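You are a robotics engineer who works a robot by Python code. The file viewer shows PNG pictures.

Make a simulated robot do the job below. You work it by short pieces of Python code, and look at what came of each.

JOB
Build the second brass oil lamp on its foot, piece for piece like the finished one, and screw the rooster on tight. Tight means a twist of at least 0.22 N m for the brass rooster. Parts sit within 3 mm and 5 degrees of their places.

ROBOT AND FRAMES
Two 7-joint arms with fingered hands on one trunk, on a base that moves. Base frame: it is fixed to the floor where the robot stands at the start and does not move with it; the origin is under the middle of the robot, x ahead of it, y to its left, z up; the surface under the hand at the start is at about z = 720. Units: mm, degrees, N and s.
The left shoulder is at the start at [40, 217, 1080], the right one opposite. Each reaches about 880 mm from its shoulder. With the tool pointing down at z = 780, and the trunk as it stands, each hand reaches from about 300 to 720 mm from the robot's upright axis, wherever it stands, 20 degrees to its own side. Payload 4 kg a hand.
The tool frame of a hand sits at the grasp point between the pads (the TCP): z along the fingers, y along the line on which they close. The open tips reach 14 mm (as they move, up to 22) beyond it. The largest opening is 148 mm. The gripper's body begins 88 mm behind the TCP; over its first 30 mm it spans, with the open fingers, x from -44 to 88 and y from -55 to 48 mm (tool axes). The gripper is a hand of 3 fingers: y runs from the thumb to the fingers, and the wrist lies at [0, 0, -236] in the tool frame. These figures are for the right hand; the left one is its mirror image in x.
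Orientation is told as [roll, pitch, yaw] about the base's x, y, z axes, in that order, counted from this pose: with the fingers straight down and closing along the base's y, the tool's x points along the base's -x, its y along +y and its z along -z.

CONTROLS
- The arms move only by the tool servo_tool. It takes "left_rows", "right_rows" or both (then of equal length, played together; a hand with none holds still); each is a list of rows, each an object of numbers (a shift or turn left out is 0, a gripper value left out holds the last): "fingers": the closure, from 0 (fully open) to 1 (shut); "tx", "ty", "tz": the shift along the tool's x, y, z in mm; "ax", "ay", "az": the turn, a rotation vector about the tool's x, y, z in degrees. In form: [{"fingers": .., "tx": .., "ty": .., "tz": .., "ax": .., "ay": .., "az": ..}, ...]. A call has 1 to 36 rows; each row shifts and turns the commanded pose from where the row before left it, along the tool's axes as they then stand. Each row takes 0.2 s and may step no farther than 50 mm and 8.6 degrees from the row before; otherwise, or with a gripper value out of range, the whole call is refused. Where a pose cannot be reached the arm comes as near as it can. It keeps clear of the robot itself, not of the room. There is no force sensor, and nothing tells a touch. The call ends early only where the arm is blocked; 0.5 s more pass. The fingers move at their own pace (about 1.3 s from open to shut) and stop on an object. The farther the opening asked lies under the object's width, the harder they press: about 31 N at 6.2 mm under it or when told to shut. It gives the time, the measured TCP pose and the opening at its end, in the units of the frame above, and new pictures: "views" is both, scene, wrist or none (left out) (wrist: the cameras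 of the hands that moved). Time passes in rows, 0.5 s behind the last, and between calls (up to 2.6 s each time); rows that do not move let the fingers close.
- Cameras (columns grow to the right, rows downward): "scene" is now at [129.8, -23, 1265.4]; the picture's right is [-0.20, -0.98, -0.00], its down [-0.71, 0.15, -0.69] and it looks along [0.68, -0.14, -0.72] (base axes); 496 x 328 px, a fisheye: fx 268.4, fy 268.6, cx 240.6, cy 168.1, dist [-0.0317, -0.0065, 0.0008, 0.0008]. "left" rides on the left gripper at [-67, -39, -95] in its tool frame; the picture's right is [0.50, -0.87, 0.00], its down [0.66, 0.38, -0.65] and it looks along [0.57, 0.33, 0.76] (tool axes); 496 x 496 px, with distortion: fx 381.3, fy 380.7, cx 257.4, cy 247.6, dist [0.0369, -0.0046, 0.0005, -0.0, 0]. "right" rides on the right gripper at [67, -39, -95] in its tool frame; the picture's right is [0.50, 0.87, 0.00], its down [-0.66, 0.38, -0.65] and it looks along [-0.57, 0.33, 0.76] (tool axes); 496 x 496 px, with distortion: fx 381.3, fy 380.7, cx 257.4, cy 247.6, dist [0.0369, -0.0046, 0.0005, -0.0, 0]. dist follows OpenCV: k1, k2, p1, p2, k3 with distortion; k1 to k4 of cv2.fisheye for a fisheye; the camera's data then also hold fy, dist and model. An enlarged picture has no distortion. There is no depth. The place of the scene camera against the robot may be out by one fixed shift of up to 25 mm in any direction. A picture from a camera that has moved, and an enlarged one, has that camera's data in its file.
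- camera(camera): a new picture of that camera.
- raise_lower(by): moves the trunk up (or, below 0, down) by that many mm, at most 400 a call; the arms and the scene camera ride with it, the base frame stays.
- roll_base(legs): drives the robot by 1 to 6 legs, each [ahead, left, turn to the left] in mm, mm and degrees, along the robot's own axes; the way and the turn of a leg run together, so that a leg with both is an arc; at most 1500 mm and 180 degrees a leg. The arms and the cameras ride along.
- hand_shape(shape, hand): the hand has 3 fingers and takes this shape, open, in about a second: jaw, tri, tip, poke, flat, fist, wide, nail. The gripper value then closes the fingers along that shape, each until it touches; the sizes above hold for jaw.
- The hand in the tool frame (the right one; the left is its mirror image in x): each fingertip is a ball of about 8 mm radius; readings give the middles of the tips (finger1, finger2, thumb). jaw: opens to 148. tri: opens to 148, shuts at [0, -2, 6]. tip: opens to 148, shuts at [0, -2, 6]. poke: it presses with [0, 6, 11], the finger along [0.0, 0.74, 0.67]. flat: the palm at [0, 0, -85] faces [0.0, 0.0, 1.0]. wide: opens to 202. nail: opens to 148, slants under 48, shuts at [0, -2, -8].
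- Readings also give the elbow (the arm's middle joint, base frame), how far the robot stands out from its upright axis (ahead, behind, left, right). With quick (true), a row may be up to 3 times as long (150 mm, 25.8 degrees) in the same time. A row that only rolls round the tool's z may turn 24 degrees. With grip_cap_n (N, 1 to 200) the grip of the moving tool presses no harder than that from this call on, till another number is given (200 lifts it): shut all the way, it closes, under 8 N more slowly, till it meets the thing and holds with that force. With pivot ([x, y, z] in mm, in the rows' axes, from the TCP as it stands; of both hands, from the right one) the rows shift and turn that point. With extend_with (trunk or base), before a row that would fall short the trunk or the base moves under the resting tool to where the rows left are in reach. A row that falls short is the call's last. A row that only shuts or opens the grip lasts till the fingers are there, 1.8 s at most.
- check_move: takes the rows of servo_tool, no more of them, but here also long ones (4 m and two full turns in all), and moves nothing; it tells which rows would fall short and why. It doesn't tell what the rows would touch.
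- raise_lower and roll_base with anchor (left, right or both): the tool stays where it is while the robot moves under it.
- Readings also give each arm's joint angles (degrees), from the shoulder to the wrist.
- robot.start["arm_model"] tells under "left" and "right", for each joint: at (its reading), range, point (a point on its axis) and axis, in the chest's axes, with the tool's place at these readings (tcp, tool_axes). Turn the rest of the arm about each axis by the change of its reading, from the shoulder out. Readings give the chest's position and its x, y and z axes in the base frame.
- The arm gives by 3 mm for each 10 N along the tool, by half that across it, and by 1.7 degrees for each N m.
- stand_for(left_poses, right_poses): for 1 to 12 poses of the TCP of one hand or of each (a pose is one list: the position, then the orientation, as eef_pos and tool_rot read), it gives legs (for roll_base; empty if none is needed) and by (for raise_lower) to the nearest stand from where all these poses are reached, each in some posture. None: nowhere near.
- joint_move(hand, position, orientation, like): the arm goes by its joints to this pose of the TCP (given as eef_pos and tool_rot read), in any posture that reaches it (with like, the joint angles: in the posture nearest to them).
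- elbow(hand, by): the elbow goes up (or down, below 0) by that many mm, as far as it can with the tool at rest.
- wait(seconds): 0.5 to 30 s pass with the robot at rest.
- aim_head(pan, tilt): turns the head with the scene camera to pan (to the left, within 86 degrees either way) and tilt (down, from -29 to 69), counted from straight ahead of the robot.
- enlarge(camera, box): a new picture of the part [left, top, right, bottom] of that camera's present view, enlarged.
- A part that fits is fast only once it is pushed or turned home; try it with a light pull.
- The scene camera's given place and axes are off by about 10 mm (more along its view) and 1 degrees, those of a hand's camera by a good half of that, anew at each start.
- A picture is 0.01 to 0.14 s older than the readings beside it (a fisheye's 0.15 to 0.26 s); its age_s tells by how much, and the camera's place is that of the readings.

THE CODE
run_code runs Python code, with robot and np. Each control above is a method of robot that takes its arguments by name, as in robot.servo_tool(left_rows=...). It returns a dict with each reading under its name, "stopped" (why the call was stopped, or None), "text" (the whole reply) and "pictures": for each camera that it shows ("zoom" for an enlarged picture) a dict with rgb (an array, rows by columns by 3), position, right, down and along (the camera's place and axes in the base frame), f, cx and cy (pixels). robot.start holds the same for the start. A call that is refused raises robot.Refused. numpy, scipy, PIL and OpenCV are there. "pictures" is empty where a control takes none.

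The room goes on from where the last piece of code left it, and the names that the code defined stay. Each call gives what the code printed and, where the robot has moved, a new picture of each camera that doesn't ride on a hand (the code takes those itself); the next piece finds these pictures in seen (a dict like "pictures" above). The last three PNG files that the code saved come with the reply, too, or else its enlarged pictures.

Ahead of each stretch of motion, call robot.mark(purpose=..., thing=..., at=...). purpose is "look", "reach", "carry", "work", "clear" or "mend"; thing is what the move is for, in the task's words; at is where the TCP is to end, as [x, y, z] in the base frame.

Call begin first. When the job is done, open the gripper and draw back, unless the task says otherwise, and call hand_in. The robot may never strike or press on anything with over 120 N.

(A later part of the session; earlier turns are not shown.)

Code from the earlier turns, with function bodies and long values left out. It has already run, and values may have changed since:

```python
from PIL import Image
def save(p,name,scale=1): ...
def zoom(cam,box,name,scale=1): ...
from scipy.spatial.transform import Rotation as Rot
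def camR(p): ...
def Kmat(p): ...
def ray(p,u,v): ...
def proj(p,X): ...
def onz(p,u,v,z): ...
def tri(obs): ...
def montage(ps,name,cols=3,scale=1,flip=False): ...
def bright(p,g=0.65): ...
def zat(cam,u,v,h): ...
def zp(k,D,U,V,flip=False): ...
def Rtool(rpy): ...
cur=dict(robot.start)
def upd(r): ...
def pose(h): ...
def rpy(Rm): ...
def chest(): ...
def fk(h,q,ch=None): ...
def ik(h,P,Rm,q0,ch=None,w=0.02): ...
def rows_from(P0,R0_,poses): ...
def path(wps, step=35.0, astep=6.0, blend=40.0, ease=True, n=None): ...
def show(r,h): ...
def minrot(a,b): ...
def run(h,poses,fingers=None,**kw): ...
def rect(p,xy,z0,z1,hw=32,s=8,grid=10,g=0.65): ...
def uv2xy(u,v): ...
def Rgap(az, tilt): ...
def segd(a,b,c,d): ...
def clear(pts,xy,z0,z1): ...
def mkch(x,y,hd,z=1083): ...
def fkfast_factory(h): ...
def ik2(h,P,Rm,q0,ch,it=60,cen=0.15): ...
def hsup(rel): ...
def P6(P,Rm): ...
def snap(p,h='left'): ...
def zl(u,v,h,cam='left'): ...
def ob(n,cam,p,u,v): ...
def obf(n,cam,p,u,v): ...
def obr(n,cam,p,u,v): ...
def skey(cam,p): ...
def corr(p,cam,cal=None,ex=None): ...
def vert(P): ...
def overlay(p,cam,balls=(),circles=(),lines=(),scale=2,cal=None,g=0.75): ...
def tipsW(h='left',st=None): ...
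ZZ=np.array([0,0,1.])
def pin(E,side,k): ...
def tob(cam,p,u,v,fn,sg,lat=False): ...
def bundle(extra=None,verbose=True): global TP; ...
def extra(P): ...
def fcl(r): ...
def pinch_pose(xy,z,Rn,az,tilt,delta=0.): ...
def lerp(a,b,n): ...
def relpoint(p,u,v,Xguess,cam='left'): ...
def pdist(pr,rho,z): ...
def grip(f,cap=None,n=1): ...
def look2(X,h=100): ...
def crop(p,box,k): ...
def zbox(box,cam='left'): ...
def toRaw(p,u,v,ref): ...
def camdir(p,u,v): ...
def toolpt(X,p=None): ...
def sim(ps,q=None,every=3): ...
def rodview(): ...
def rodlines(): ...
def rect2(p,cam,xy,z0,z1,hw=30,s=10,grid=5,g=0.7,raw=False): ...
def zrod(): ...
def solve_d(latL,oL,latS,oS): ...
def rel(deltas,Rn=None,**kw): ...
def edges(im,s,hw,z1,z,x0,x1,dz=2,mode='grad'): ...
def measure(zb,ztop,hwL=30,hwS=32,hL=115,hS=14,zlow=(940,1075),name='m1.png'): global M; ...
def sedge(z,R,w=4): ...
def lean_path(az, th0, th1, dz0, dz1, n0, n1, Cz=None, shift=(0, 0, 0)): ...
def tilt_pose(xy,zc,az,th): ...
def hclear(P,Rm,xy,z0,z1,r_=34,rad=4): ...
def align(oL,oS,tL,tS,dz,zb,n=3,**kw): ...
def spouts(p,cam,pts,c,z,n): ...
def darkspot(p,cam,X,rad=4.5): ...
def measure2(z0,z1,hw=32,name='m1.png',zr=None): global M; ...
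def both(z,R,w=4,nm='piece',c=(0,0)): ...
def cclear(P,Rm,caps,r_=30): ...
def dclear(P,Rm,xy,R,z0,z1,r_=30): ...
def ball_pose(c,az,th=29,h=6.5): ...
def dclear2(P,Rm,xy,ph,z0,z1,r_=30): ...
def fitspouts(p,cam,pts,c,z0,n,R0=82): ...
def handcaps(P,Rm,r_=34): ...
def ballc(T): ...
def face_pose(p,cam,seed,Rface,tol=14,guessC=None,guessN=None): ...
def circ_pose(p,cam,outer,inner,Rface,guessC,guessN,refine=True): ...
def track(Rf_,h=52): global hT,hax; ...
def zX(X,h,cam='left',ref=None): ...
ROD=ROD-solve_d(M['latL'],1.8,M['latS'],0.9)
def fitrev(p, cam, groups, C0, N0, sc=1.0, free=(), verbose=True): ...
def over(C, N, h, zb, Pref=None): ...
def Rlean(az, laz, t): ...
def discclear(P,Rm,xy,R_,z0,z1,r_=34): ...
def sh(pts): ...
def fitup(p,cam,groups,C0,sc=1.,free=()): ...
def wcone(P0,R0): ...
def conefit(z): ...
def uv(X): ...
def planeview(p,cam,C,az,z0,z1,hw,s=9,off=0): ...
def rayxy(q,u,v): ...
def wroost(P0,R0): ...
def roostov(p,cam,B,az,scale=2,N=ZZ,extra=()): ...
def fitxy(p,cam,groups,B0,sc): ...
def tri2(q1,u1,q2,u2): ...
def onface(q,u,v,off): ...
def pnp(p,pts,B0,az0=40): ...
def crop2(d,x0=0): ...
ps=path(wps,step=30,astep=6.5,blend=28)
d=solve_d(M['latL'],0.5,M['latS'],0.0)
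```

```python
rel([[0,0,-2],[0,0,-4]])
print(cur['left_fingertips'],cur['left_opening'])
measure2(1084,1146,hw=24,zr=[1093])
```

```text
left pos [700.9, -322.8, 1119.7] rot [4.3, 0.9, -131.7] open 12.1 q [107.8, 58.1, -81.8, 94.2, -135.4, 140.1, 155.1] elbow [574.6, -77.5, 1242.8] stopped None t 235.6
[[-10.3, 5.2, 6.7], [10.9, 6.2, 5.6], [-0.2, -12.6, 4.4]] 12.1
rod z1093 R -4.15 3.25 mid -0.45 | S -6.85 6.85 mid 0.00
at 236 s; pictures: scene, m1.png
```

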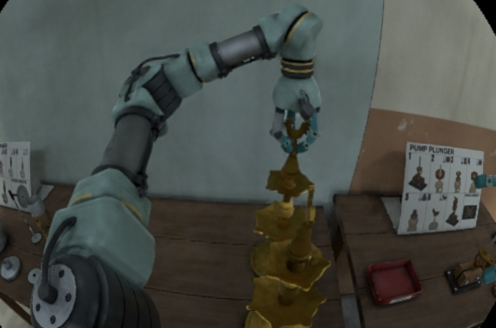

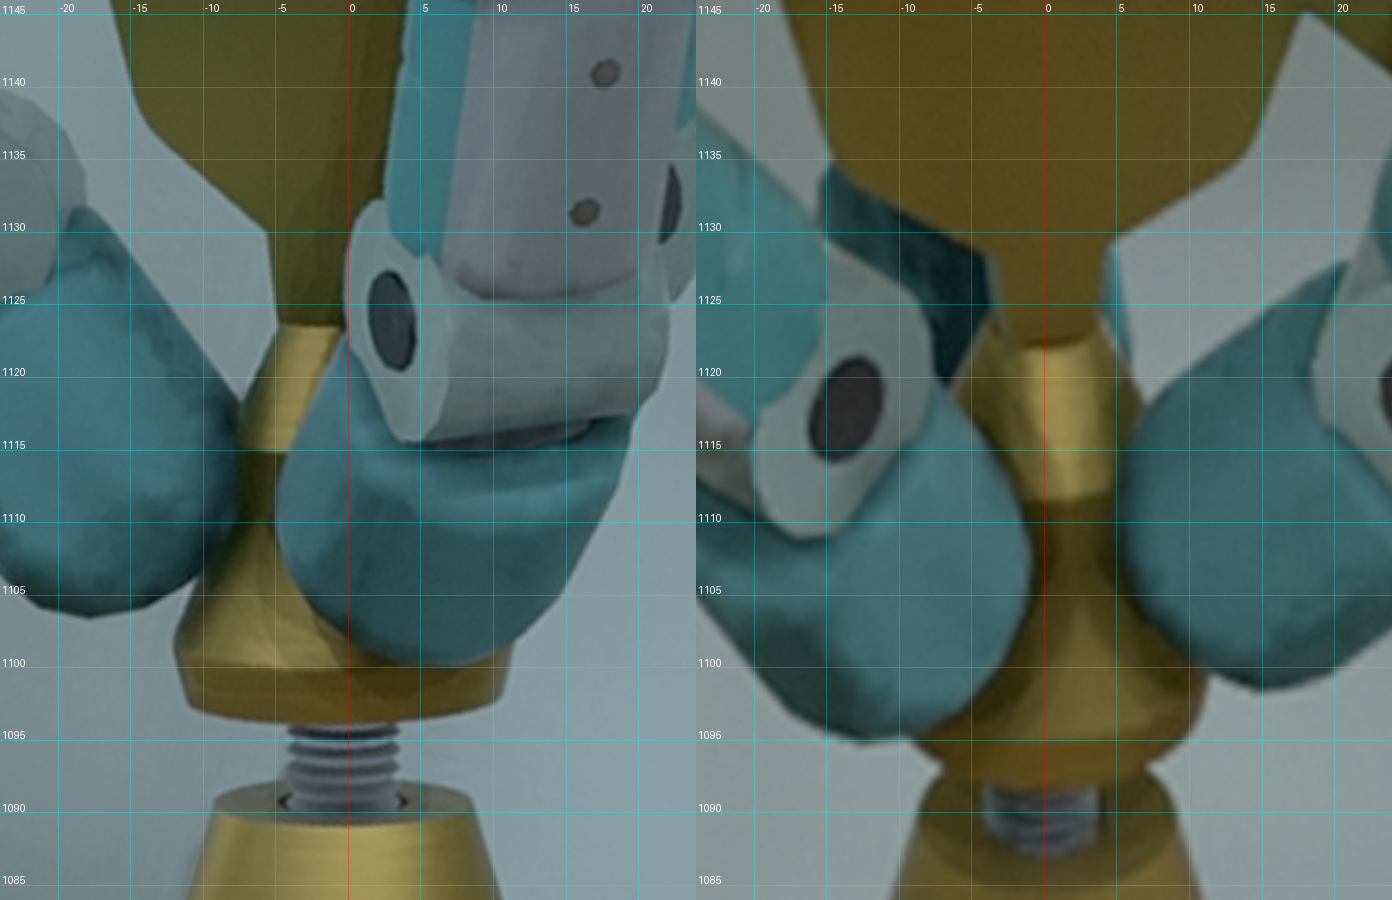

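```python
d=solve_d(M['latL'],0.0,M['latS'],0.4)
rel([np.r_[d,-1.8],np.r_[d,-3.5]])
print(cur['left_fingertips'],cur['left_opening'])
measure2(1084,1146,hw=24,zr=[1092])
```

```text
left pos [700.9, -322.2, 1116.5] rot [4.3, 0.9, -131.7] open 12.1 q [107.3, 58.3, -81.5, 94.5, -135.4, 139.8, 155.4] elbow [573.2, -80.2, 1241.7] stopped None t 236.2
[[-10.3, 5.2, 6.7], [12.3, 7.1, 5.2], [-0.2, -12.6, 4.4]] 12.1
rod z1092 R -4.55 3.15 mid -0.70 | S -3.35 6.85 mid 1.75
at 236 s; pictures: scene, m1.png
```

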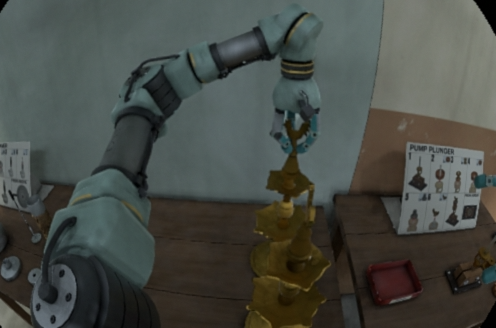

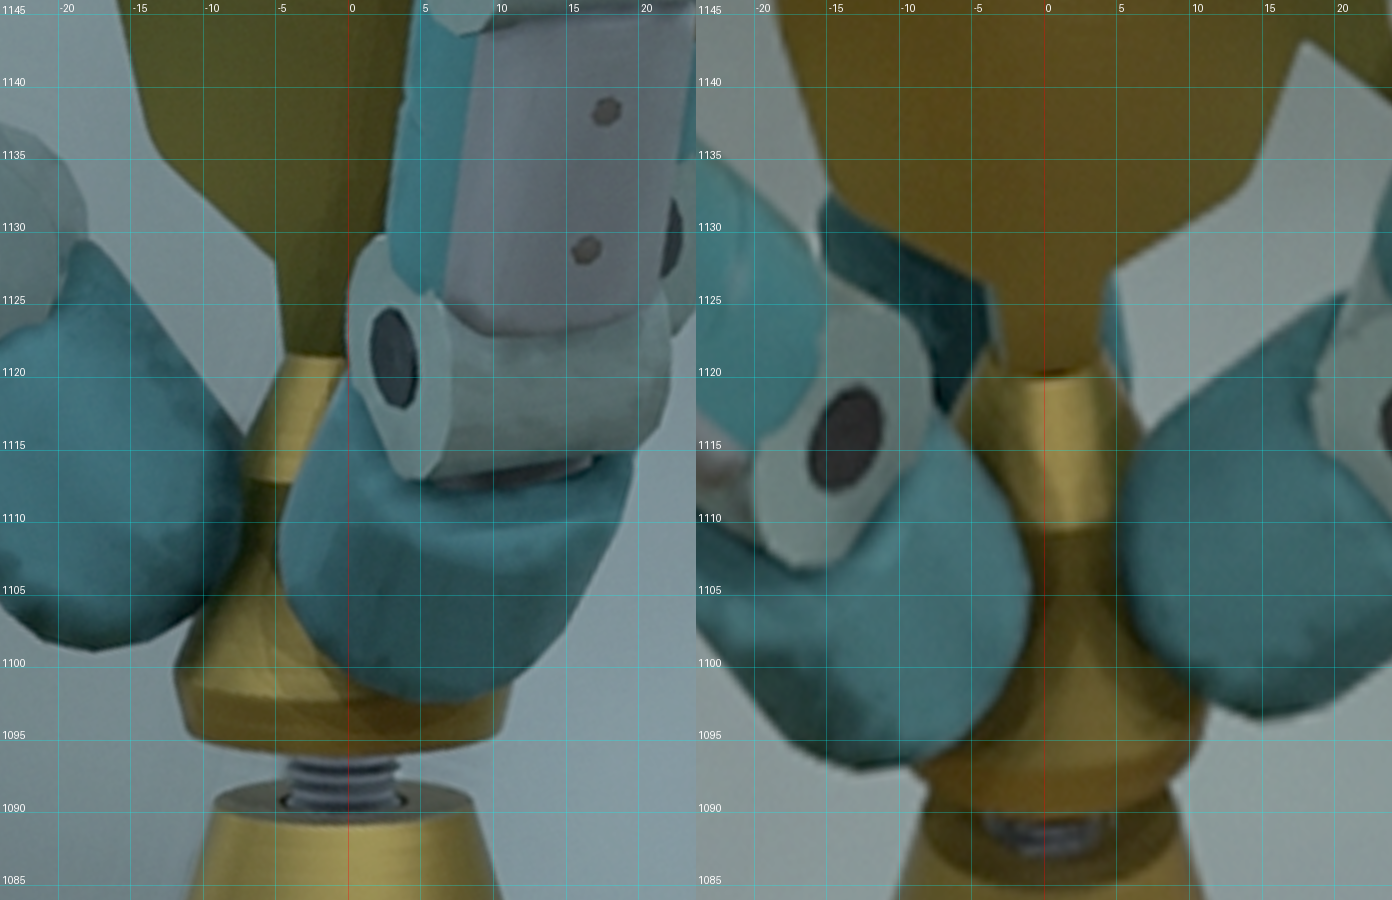

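```python
def turnposes(deg,dz,piv=(0,0,5),step=8.4,lat=(0,0),ease=True):
    P0,R0=pose('left');C=P0+R0@np.array(piv,float)
    n=int(np.ceil(abs(deg)/step))+(1 if ease else 0);w=np.ones(n)
    if ease and n>2: w[[0,-1]]=0.5
    fr=np.cumsum(w)/w.sum();ps=[]
    for f in fr:
        Q=Rot.from_euler('z',deg*f,degrees=True).as_matrix();ps.append((C+Q@(P0-C)+np.r_[np.array(lat)*f,dz*f],Q@R0))
    return ps
robot.mark(purpose='work',thing='brass rooster',at=[ROD[0],ROD[1],1115])
run('left',turnposes(-120,-0.5))
print(cur['left_fingertips'],cur['left_opening'])
measure2(1075,1180,hw=40,zr=[1092])
```

```text
left pos [700.8, -323.6, 1115.4] rot [4.3, 0.8, 107.9] open 11.8 q [118.2, 55.8, -100.5, 86.1, -117.9, 130.3, 35.4] elbow [570.5, -85.2, 1274.1] stopped None t 240.0
[[-10.3, 5.2, 6.7], [9.9, 7.3, 5.9], [-0.2, -12.6, 4.4]] 11.8
rod z1092 R -3.65 3.85 mid 0.10 | S -6.35 6.35 mid 0.00
at 240 s; pictures: scene, m1.png
```

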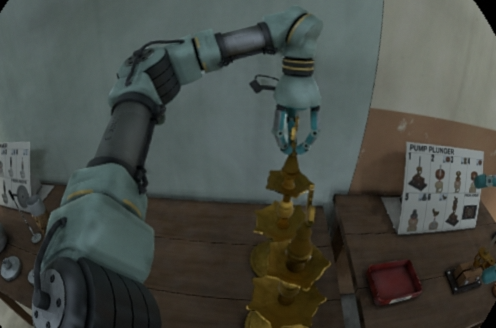

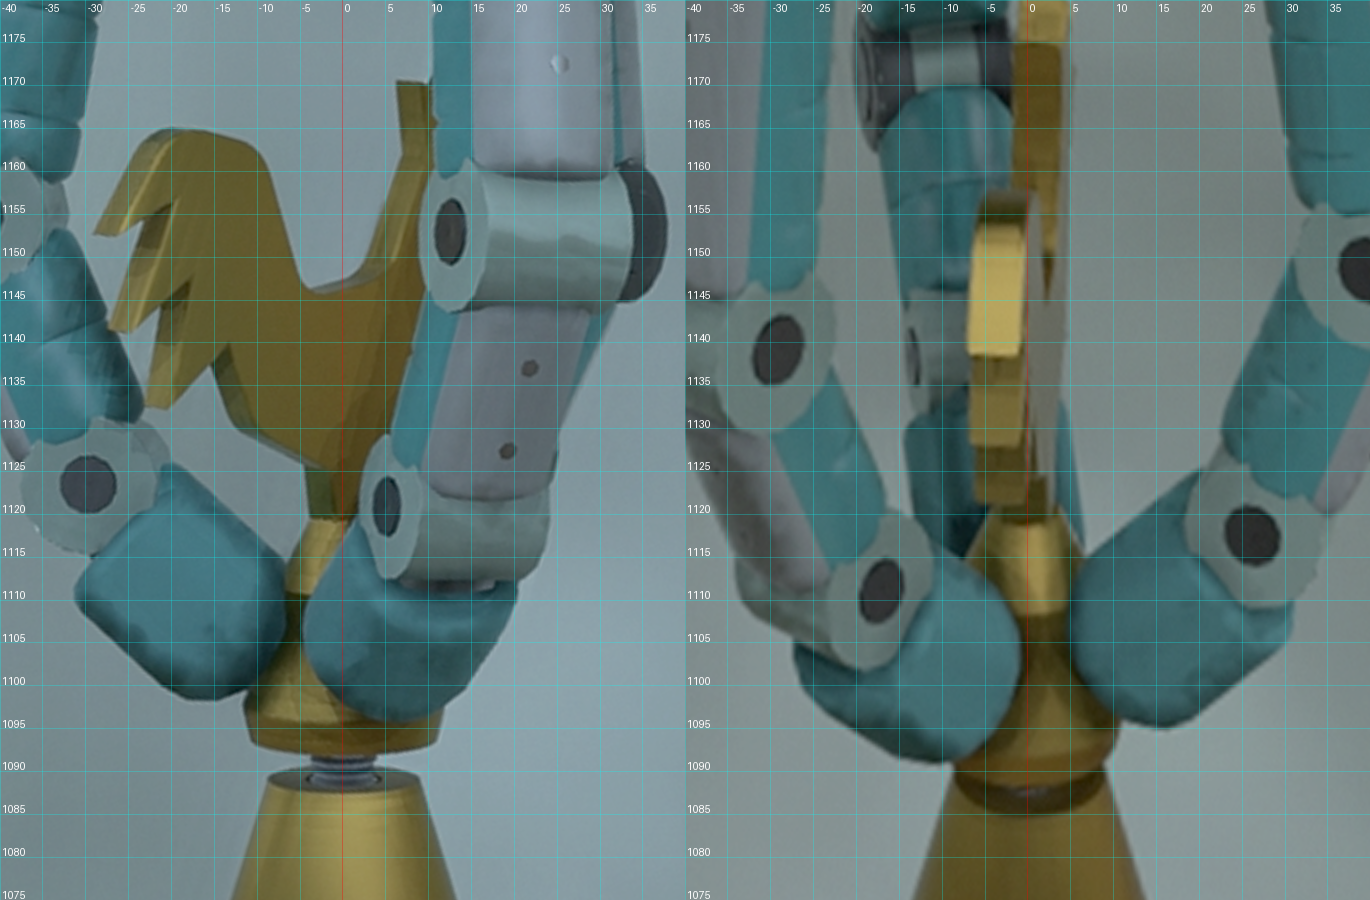

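```python
def gapview(z0=1082,z1=1104,hw=16,s=28):
    Rp=snap(robot.camera(camera='right')['pictures']['right'],'right');rr=zX(np.r_[ROD,(z0+z1)/2],41,'right',Rp)
    return rect(corr(rr,'right'),ROD,z0,z1,hw,s,2,0.6)
G=[gapview()];print(cur['chest position'],cur['right_eef_pos'])
ps=turnposes(-195,-0.7);P0,R0=pose('left');t=robot.check_move(left_rows=rows_from(P0,R0,ps))['text'];print(len(ps),t[:200])
if t.startswith('every row'):
    run('left',ps)
    print(cur['left_fingertips'],cur['left_opening'],cur['chest position'],cur['right_eef_pos'])
    G.append(gapview());montage(G,'g.png',2)
    measure2(1075,1180,hw=40,zr=[1092])
```

```text
[92.5, -376.8, 1173.3] [463.7, -674.5, 1167.2]
25 every row is in reach
left fingertips at the last pose, as now bent (base frame): [[707.0, -334.0, 1110.0], [707.0, -313.0, 1110.0], [688.0, -324.0, 1109.0]]
left pos [701.0, -323.3, 1114.6] rot [4.1, 0.7, -86.9] open 12.6 q [132.5, 53.8, -120.6, 94.2, -107.5, 113.4, -146.9] elbow [548.9, -79.2, 1317.5] stopped None t 245.5
[[-10.3, 5.2, 6.7], [11.9, 6.9, 6.0], [0.2, -11.5, 5.1]] 12.6 [93.2, -376.3, 1173.2] [465.0, -674.9, 1166.5]
rod z1092 R -3.25 4.55 mid 0.65 | S -6.15 6.85 mid 0.35
at 245 s; pictures: scene, g.png, m1.png
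```

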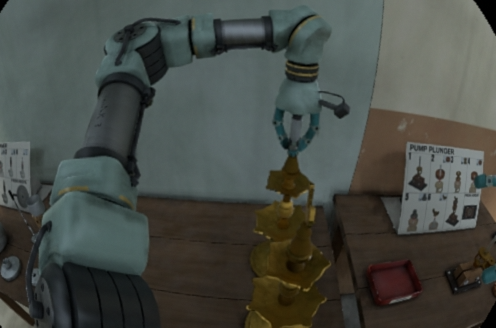

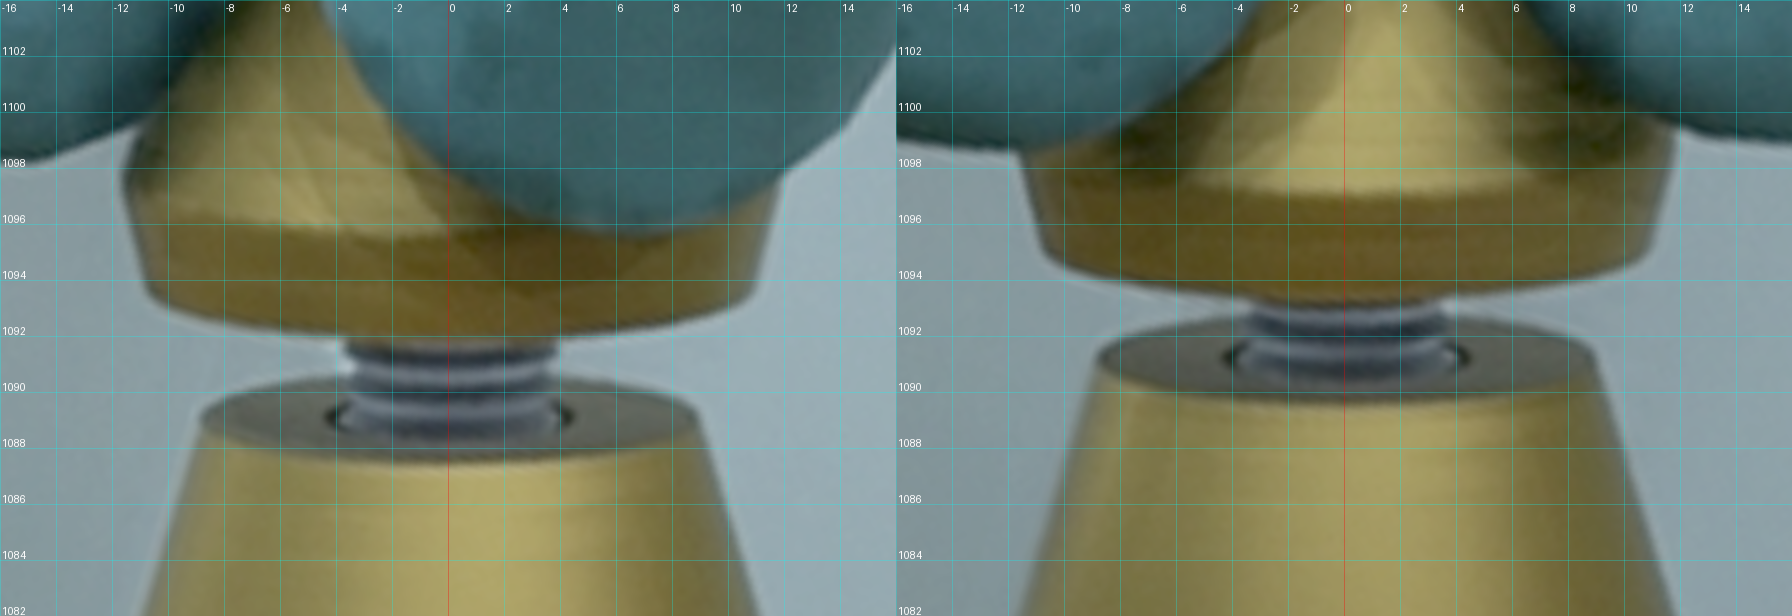

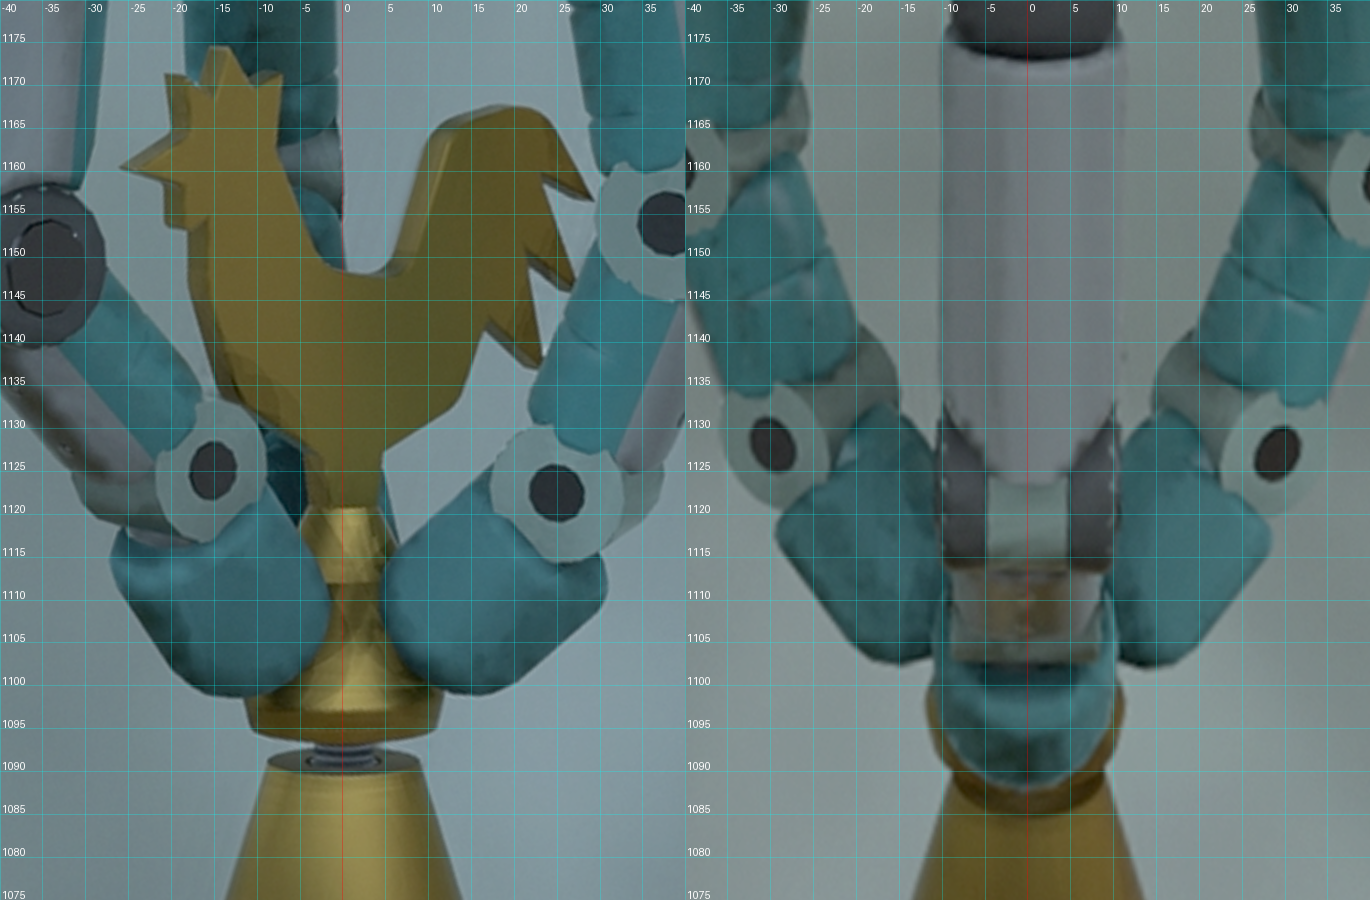

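```python
def rolls(deg,dz=0.,step=23.5,**extra):
    # deg>0 : counter-clockwise seen from above (tool z points down)
    n=int(np.ceil(abs(deg)/step))+1;w=np.ones(n);w[[0,-1]]=0.5;w/=w.sum()
    return [dict(az=float(-deg*x),tz=float(-dz*x),**extra) for x in w]
def go(rows,**kw):
    r=upd(robot.servo_tool(left_rows=rows,**kw));show(r,'left');return r
LpG=snap(robot.camera(camera='left')['pictures']['left'])
P0,R0=pose('left');C=P0+R0@np.array([0,0,5.]);Q=minrot(R0[:,2],-ZZ)
st=rows_from(P0,R0,[(C+Q@(P0-C),Q@R0)])
rows=[dict(fingers=fcl(31))]+st+rolls(300)
print(robot.check_move(left_rows=rows)['text'][:300])
robot.mark(purpose='work',thing='brass rooster',at=[ROD[0],ROD[1],1114])
go(rows,grip_cap_n=10)
print(cur['left_fingertips'])
Lp,Sp=zrod()
montage([np.array(Image.fromarray(bright(x,0.7)).resize((992,992),Image.LANCZOS)) for x in (LpG,Lp)],'a.png',2)
measure2(1075,1180,hw=45,zr=[1092])
```

```text
every row is in reach
left fingertips at the last pose, as now bent (base frame): [[695.0, -334.0, 1109.0], [714.0, -323.0, 1109.0], [694.0, -313.0, 1110.0]]
left pos [699.8, -324.4, 1117.1] rot [-0.1, -0.1, -146.8] open 44.7 q [111.9, 56.0, -89.4, 89.7, -130.9, 139.3, 138.5] elbow [575.1, -91.2, 1257.6] stopped None t 250.2
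[[-27.4, 15.7, 6.1], [27.1, 14.7, 6.5], [0.2, -30.9, 6.0]]
rod z1092 R -4.35 4.45 mid 0.05 | S -6.85 6.35 mid -0.25
at 250 s; pictures: scene, a.png, m1.png
```

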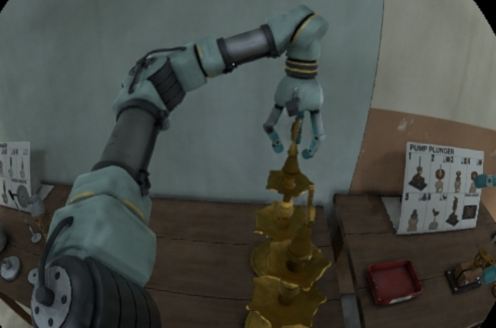

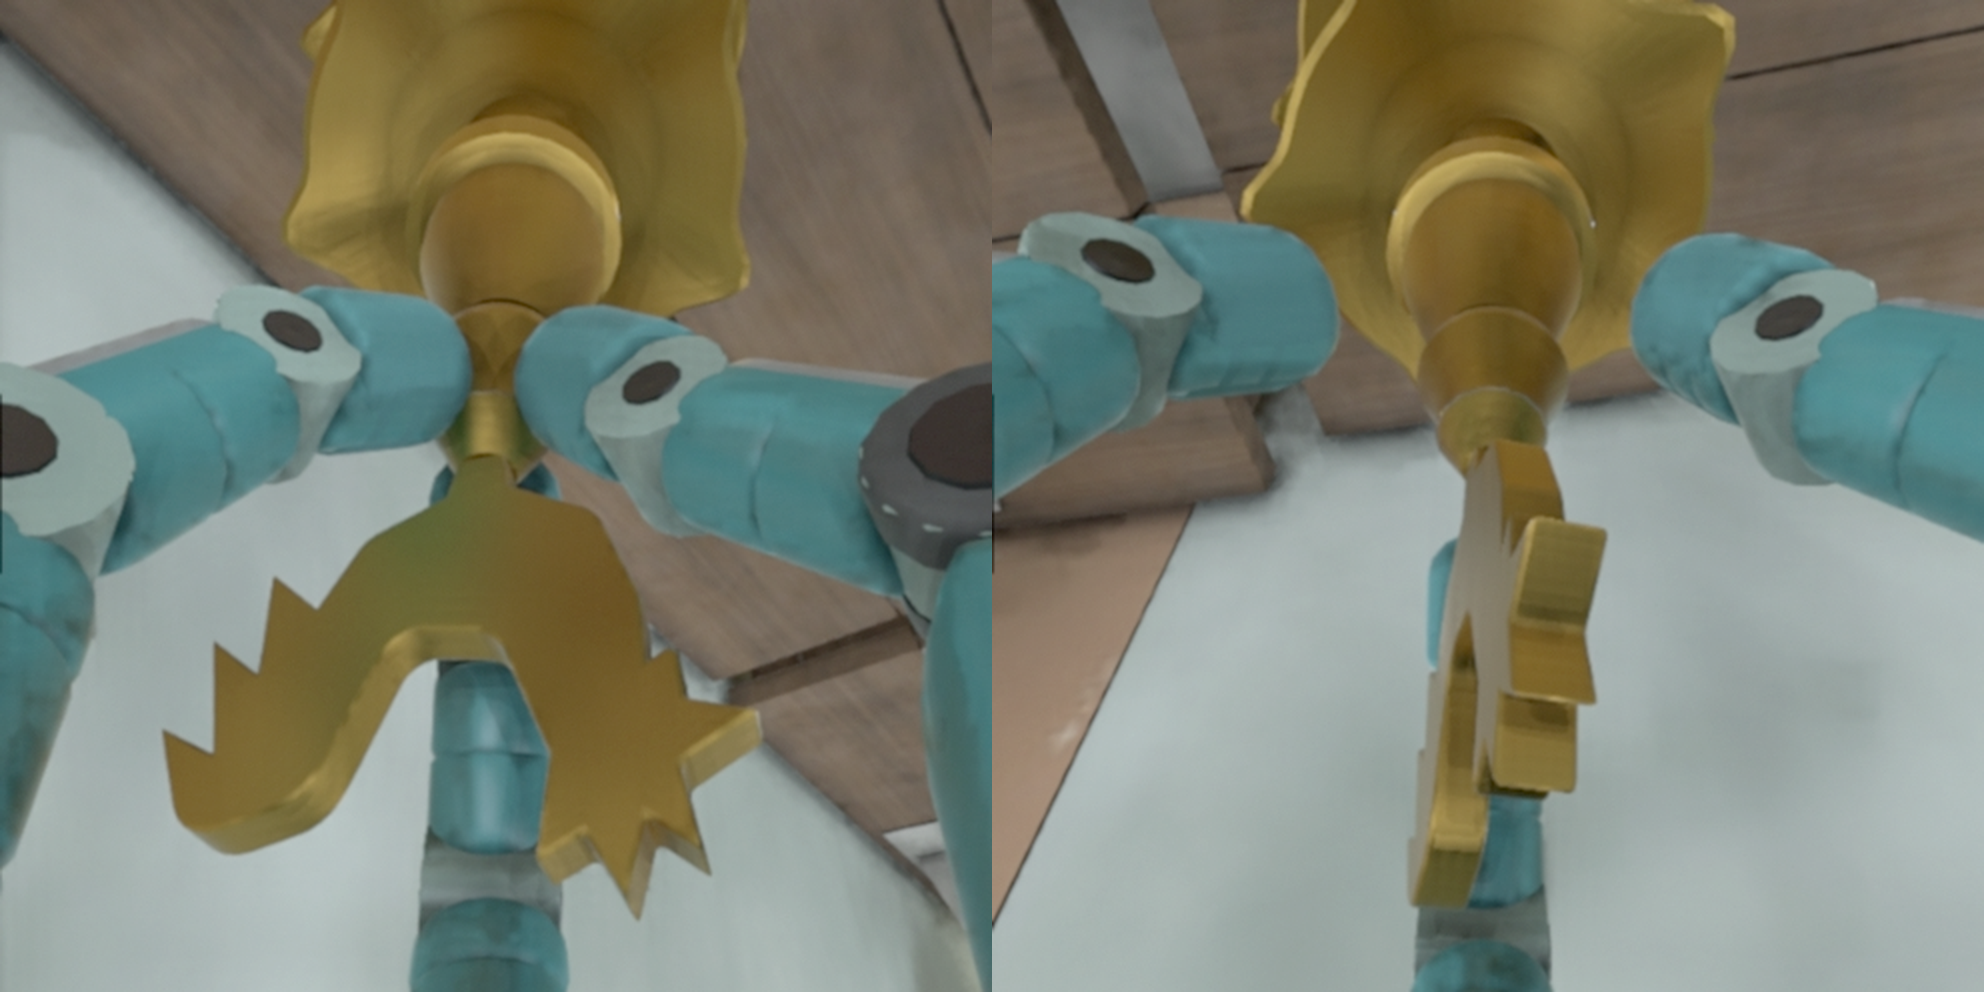

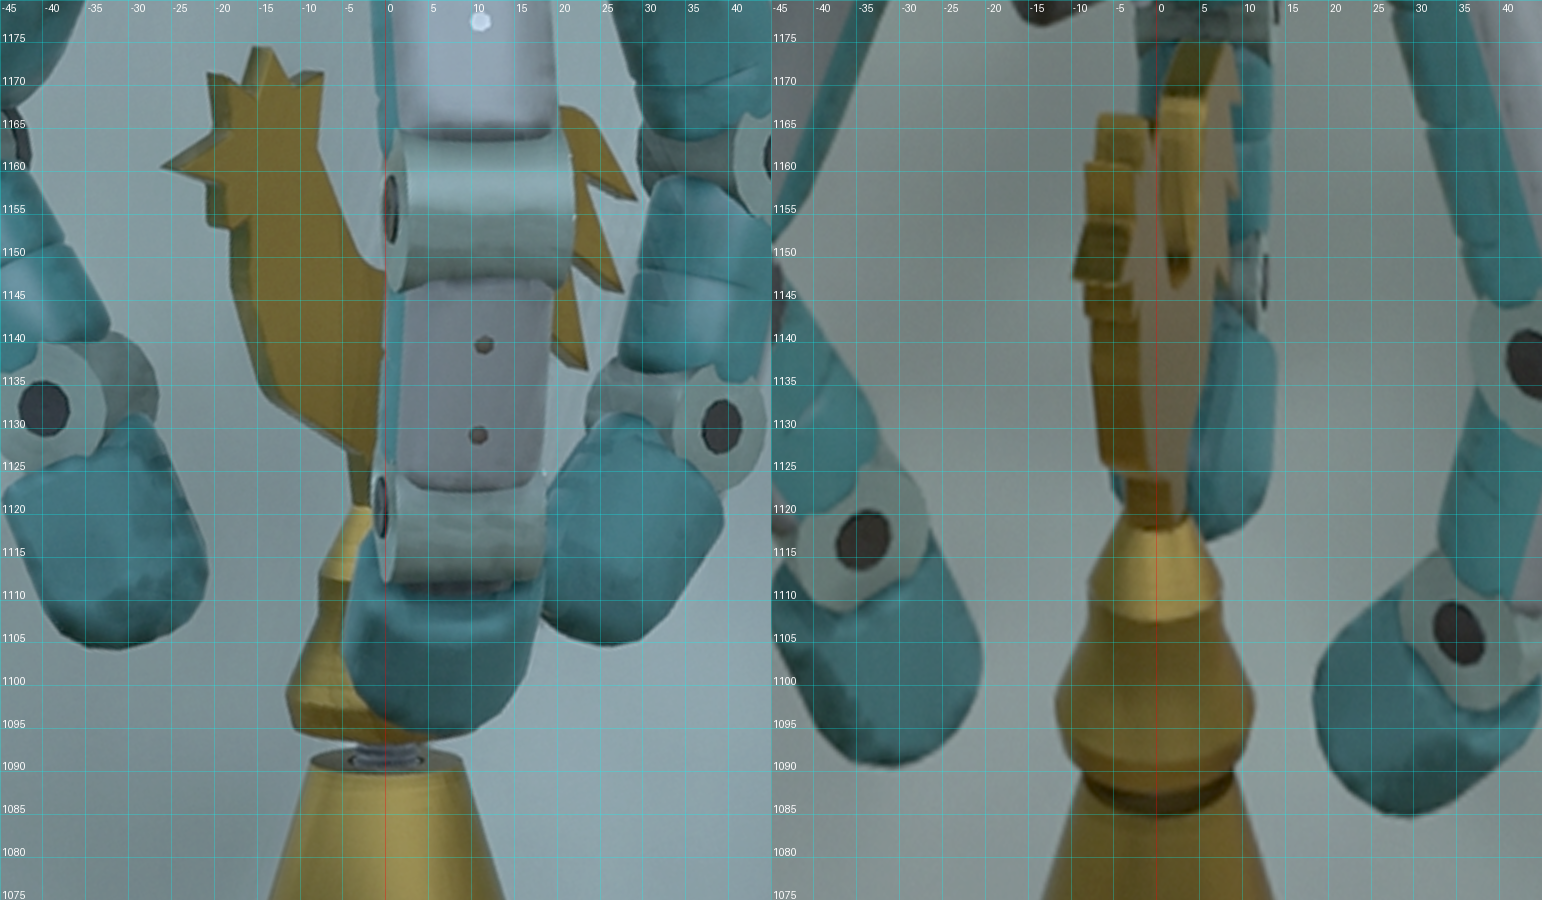

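```python
rows=[dict(az=-10,tx=0.25,ty=-0.45,tz=0.5),dict(az=-10,tx=0.25,ty=-0.45,tz=0.5,fingers=fcl(24)),dict(fingers=1.0),dict(fingers=1.0),dict(fingers=1.0)]+rolls(-320,-1.1,step=20)
print(len(rows),robot.check_move(left_rows=rows)['text'][:300])
go(rows,grip_cap_n=10)
print(cur['left_fingertips'])
Lp,Sp=zrod();G.append(gapview())
montage([np.array(Image.fromarray(bright(Lp,0.7)).resize((616,616),Image.LANCZOS)),G[-1]],'a.png',2)
measure2(1075,1180,hw=45,zr=[1092])
```

```text
22 every row is in reach
left fingertips at the last pose, as now bent (base frame): [[717.0, -348.0, 1107.0], [714.0, -294.0, 1107.0], [669.0, -324.0, 1107.0]]
left pos [700.3, -323.1, 1113.9] rot [0.2, -0.4, -87.0] open 10.6 q [131.4, 53.7, -120.6, 90.7, -104.9, 114.7, -150.7] elbow [548.6, -81.8, 1317.2] stopped None t 256.4
[[-13.4, 6.1, 5.4], [10.7, 7.0, 4.5], [-0.6, -11.2, 5.0]]
rod z1092 R -3.85 6.85 mid 1.50 | S -2.95 3.95 mid 0.50
at 256 s; pictures: scene, a.png, m1.png
```

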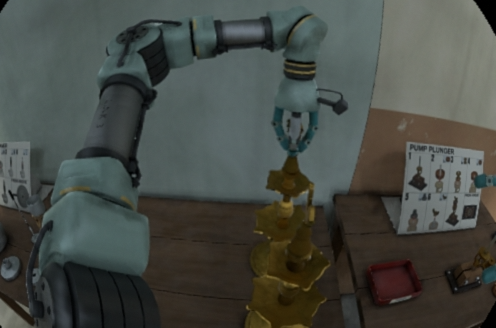

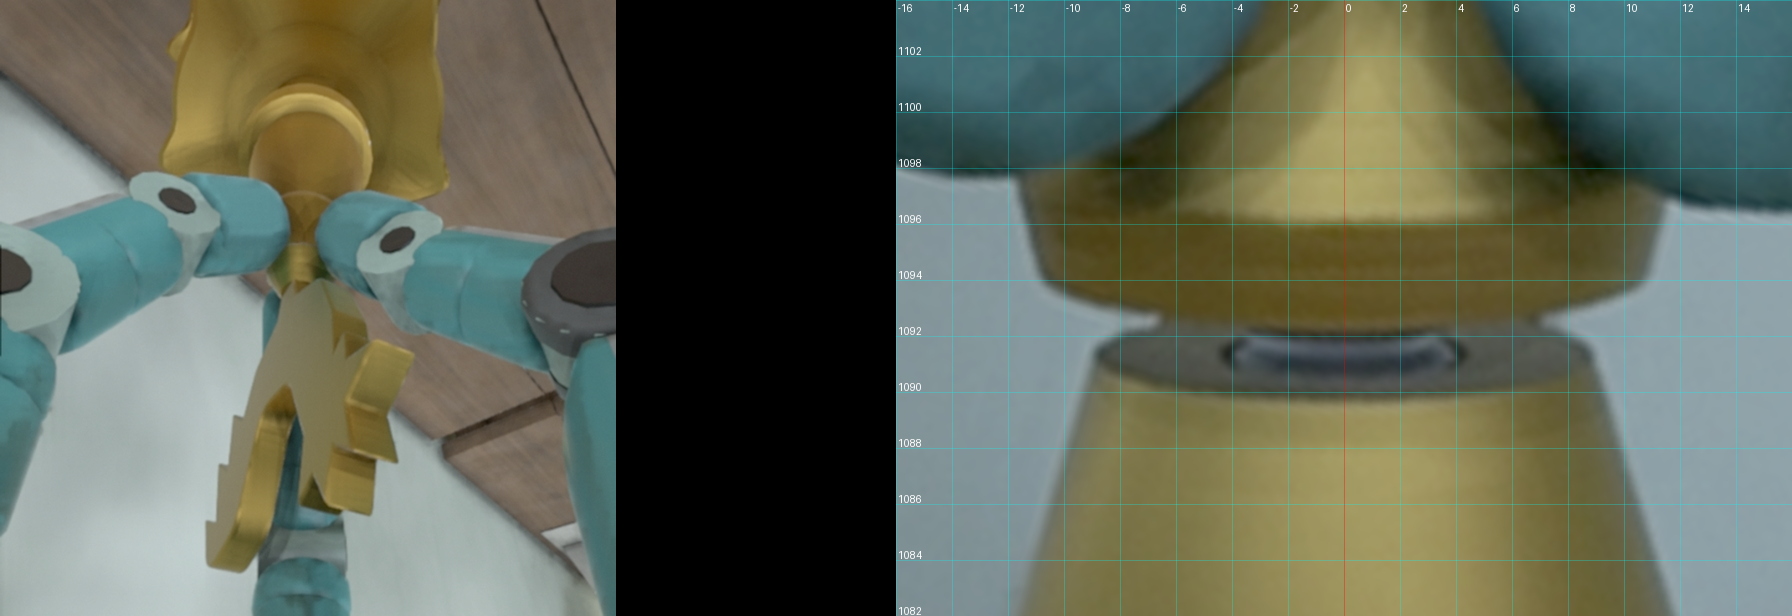

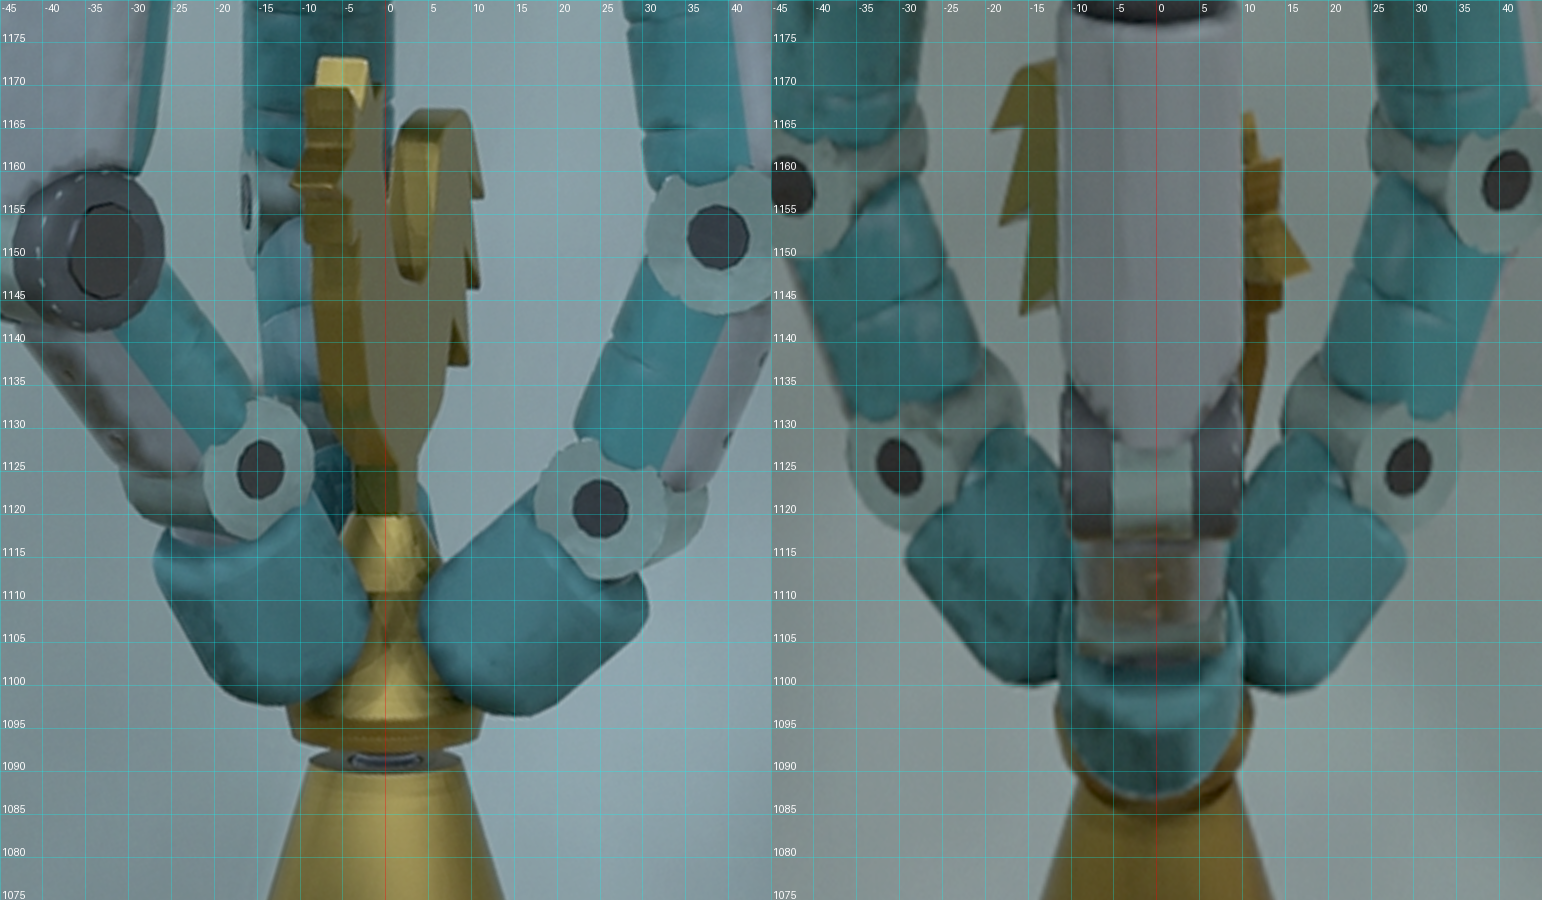

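```python
def stroke(back,fwd,dz,cap=10,step=20):
    b=rolls(back);b[-1]['fingers']=fcl(24)
    rows=[dict(fingers=fcl(31))]+b+[dict(fingers=1.0)]*2+rolls(-fwd,dz,step=step)
    t=robot.check_move(left_rows=rows)['text'];print(len(rows),t[:60])
    if t.startswith('every row'): go(rows,grip_cap_n=cap)
    print(cur['left_fingertips'])
def look():
    global Lp,Sp
    Lp,Sp=zrod();G.append(gapview())
    montage([np.array(Image.fromarray(bright(Lp,0.7)).resize((616,616),Image.LANCZOS)),G[-1]],'a.png',2)
    measure2(1075,1180,hw=45,zr=[])
stroke(297,300,-1.05);look()
```

```text
33 every row is in reach
left fingertips at the last pose, as n
left pos [700.7, -322.7, 1113.3] rot [-0.1, -0.1, -89.8] open 11.5 q [131.7, 53.1, -121.2, 90.0, -104.4, 114.9, -154.0] elbow [550.8, -83.8, 1317.2] stopped None t 266.0
[[-12.8, 7.3, 4.8], [10.9, 5.9, 6.0], [-0.3, -12.5, 5.3]]
at 266 s; pictures: scene, a.png, m1.png
```

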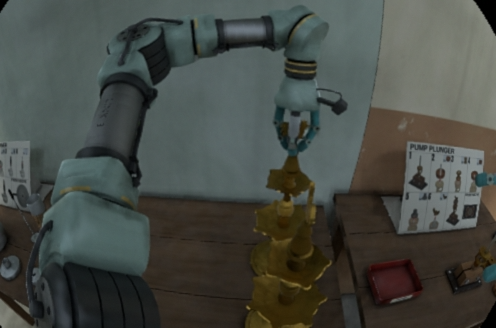

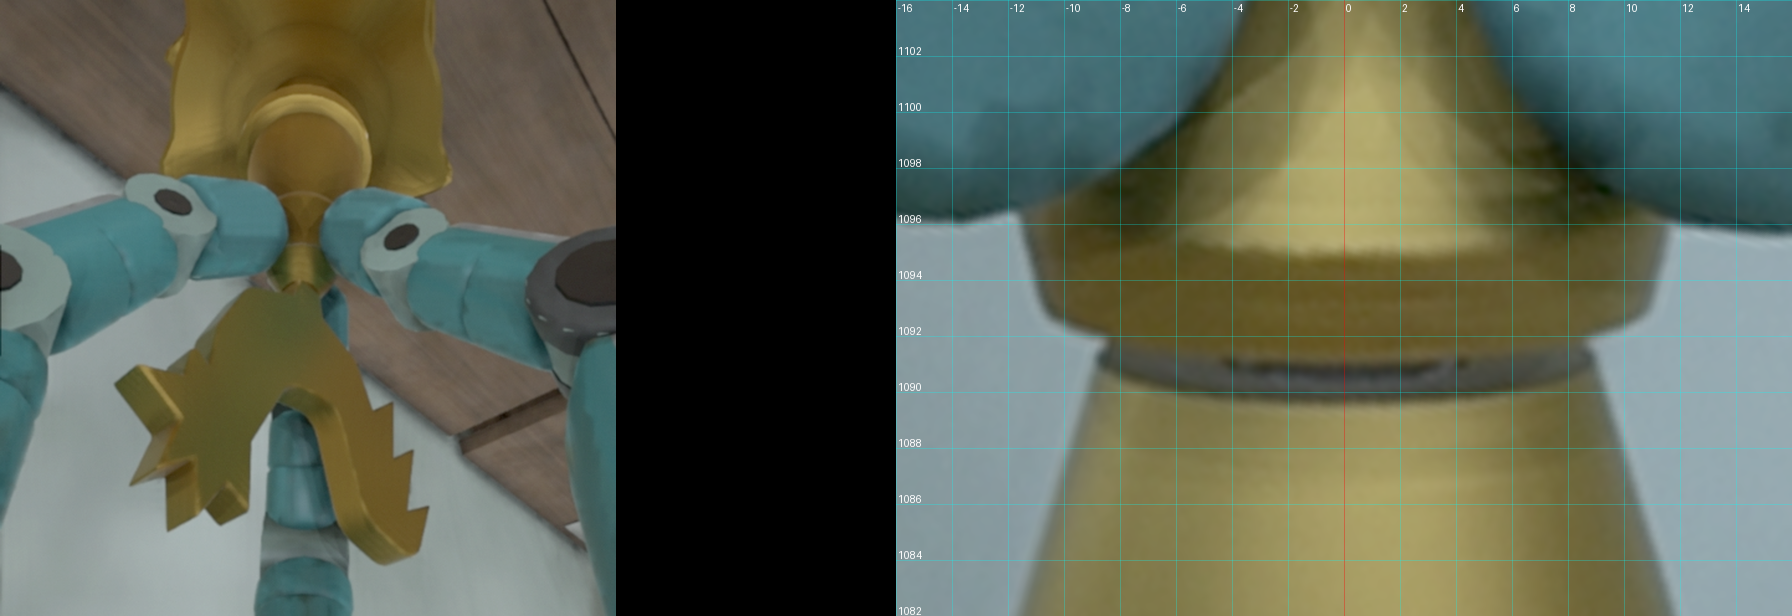

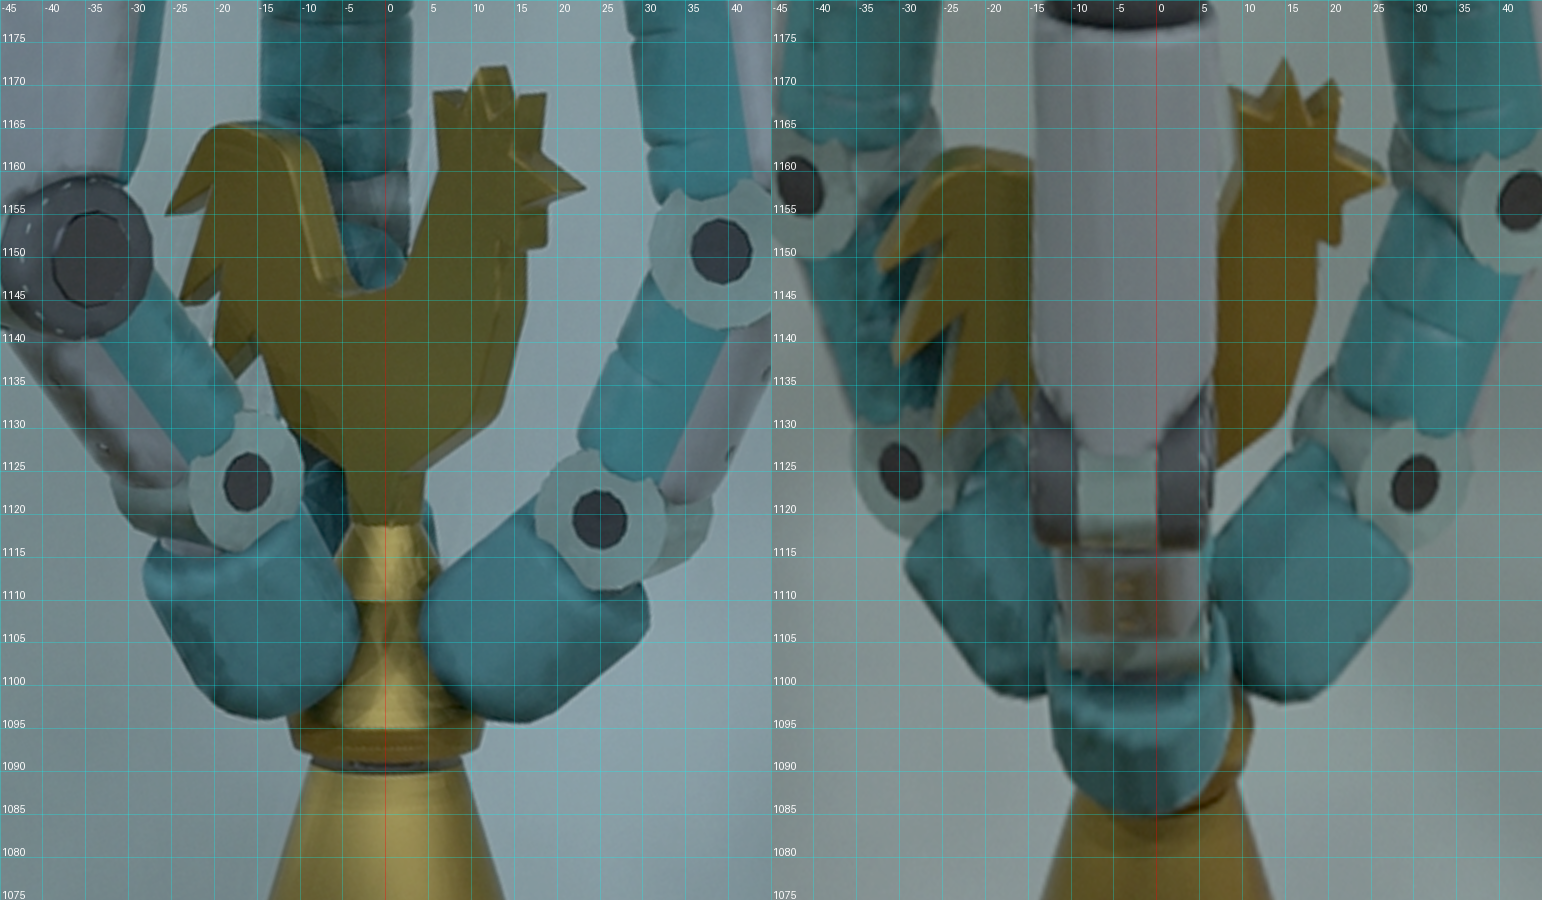

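```python
stroke(324,324,-1.1,step=21.7);look()
```

```text
34 every row is in reach
left fingertips at the last pose, as n
left pos [699.6, -322.8, 1110.1] rot [0.0, -0.2, -89.7] open 14.1 q [131.2, 53.5, -120.9, 90.5, -104.6, 114.3, -153.3] elbow [550.4, -84.1, 1312.0] stopped None t 275.8
[[-12.9, 6.6, 4.4], [11.7, 6.2, 4.3], [0.1, -11.6, 4.4]]
at 276 s; pictures: scene, a.png, m1.png
```

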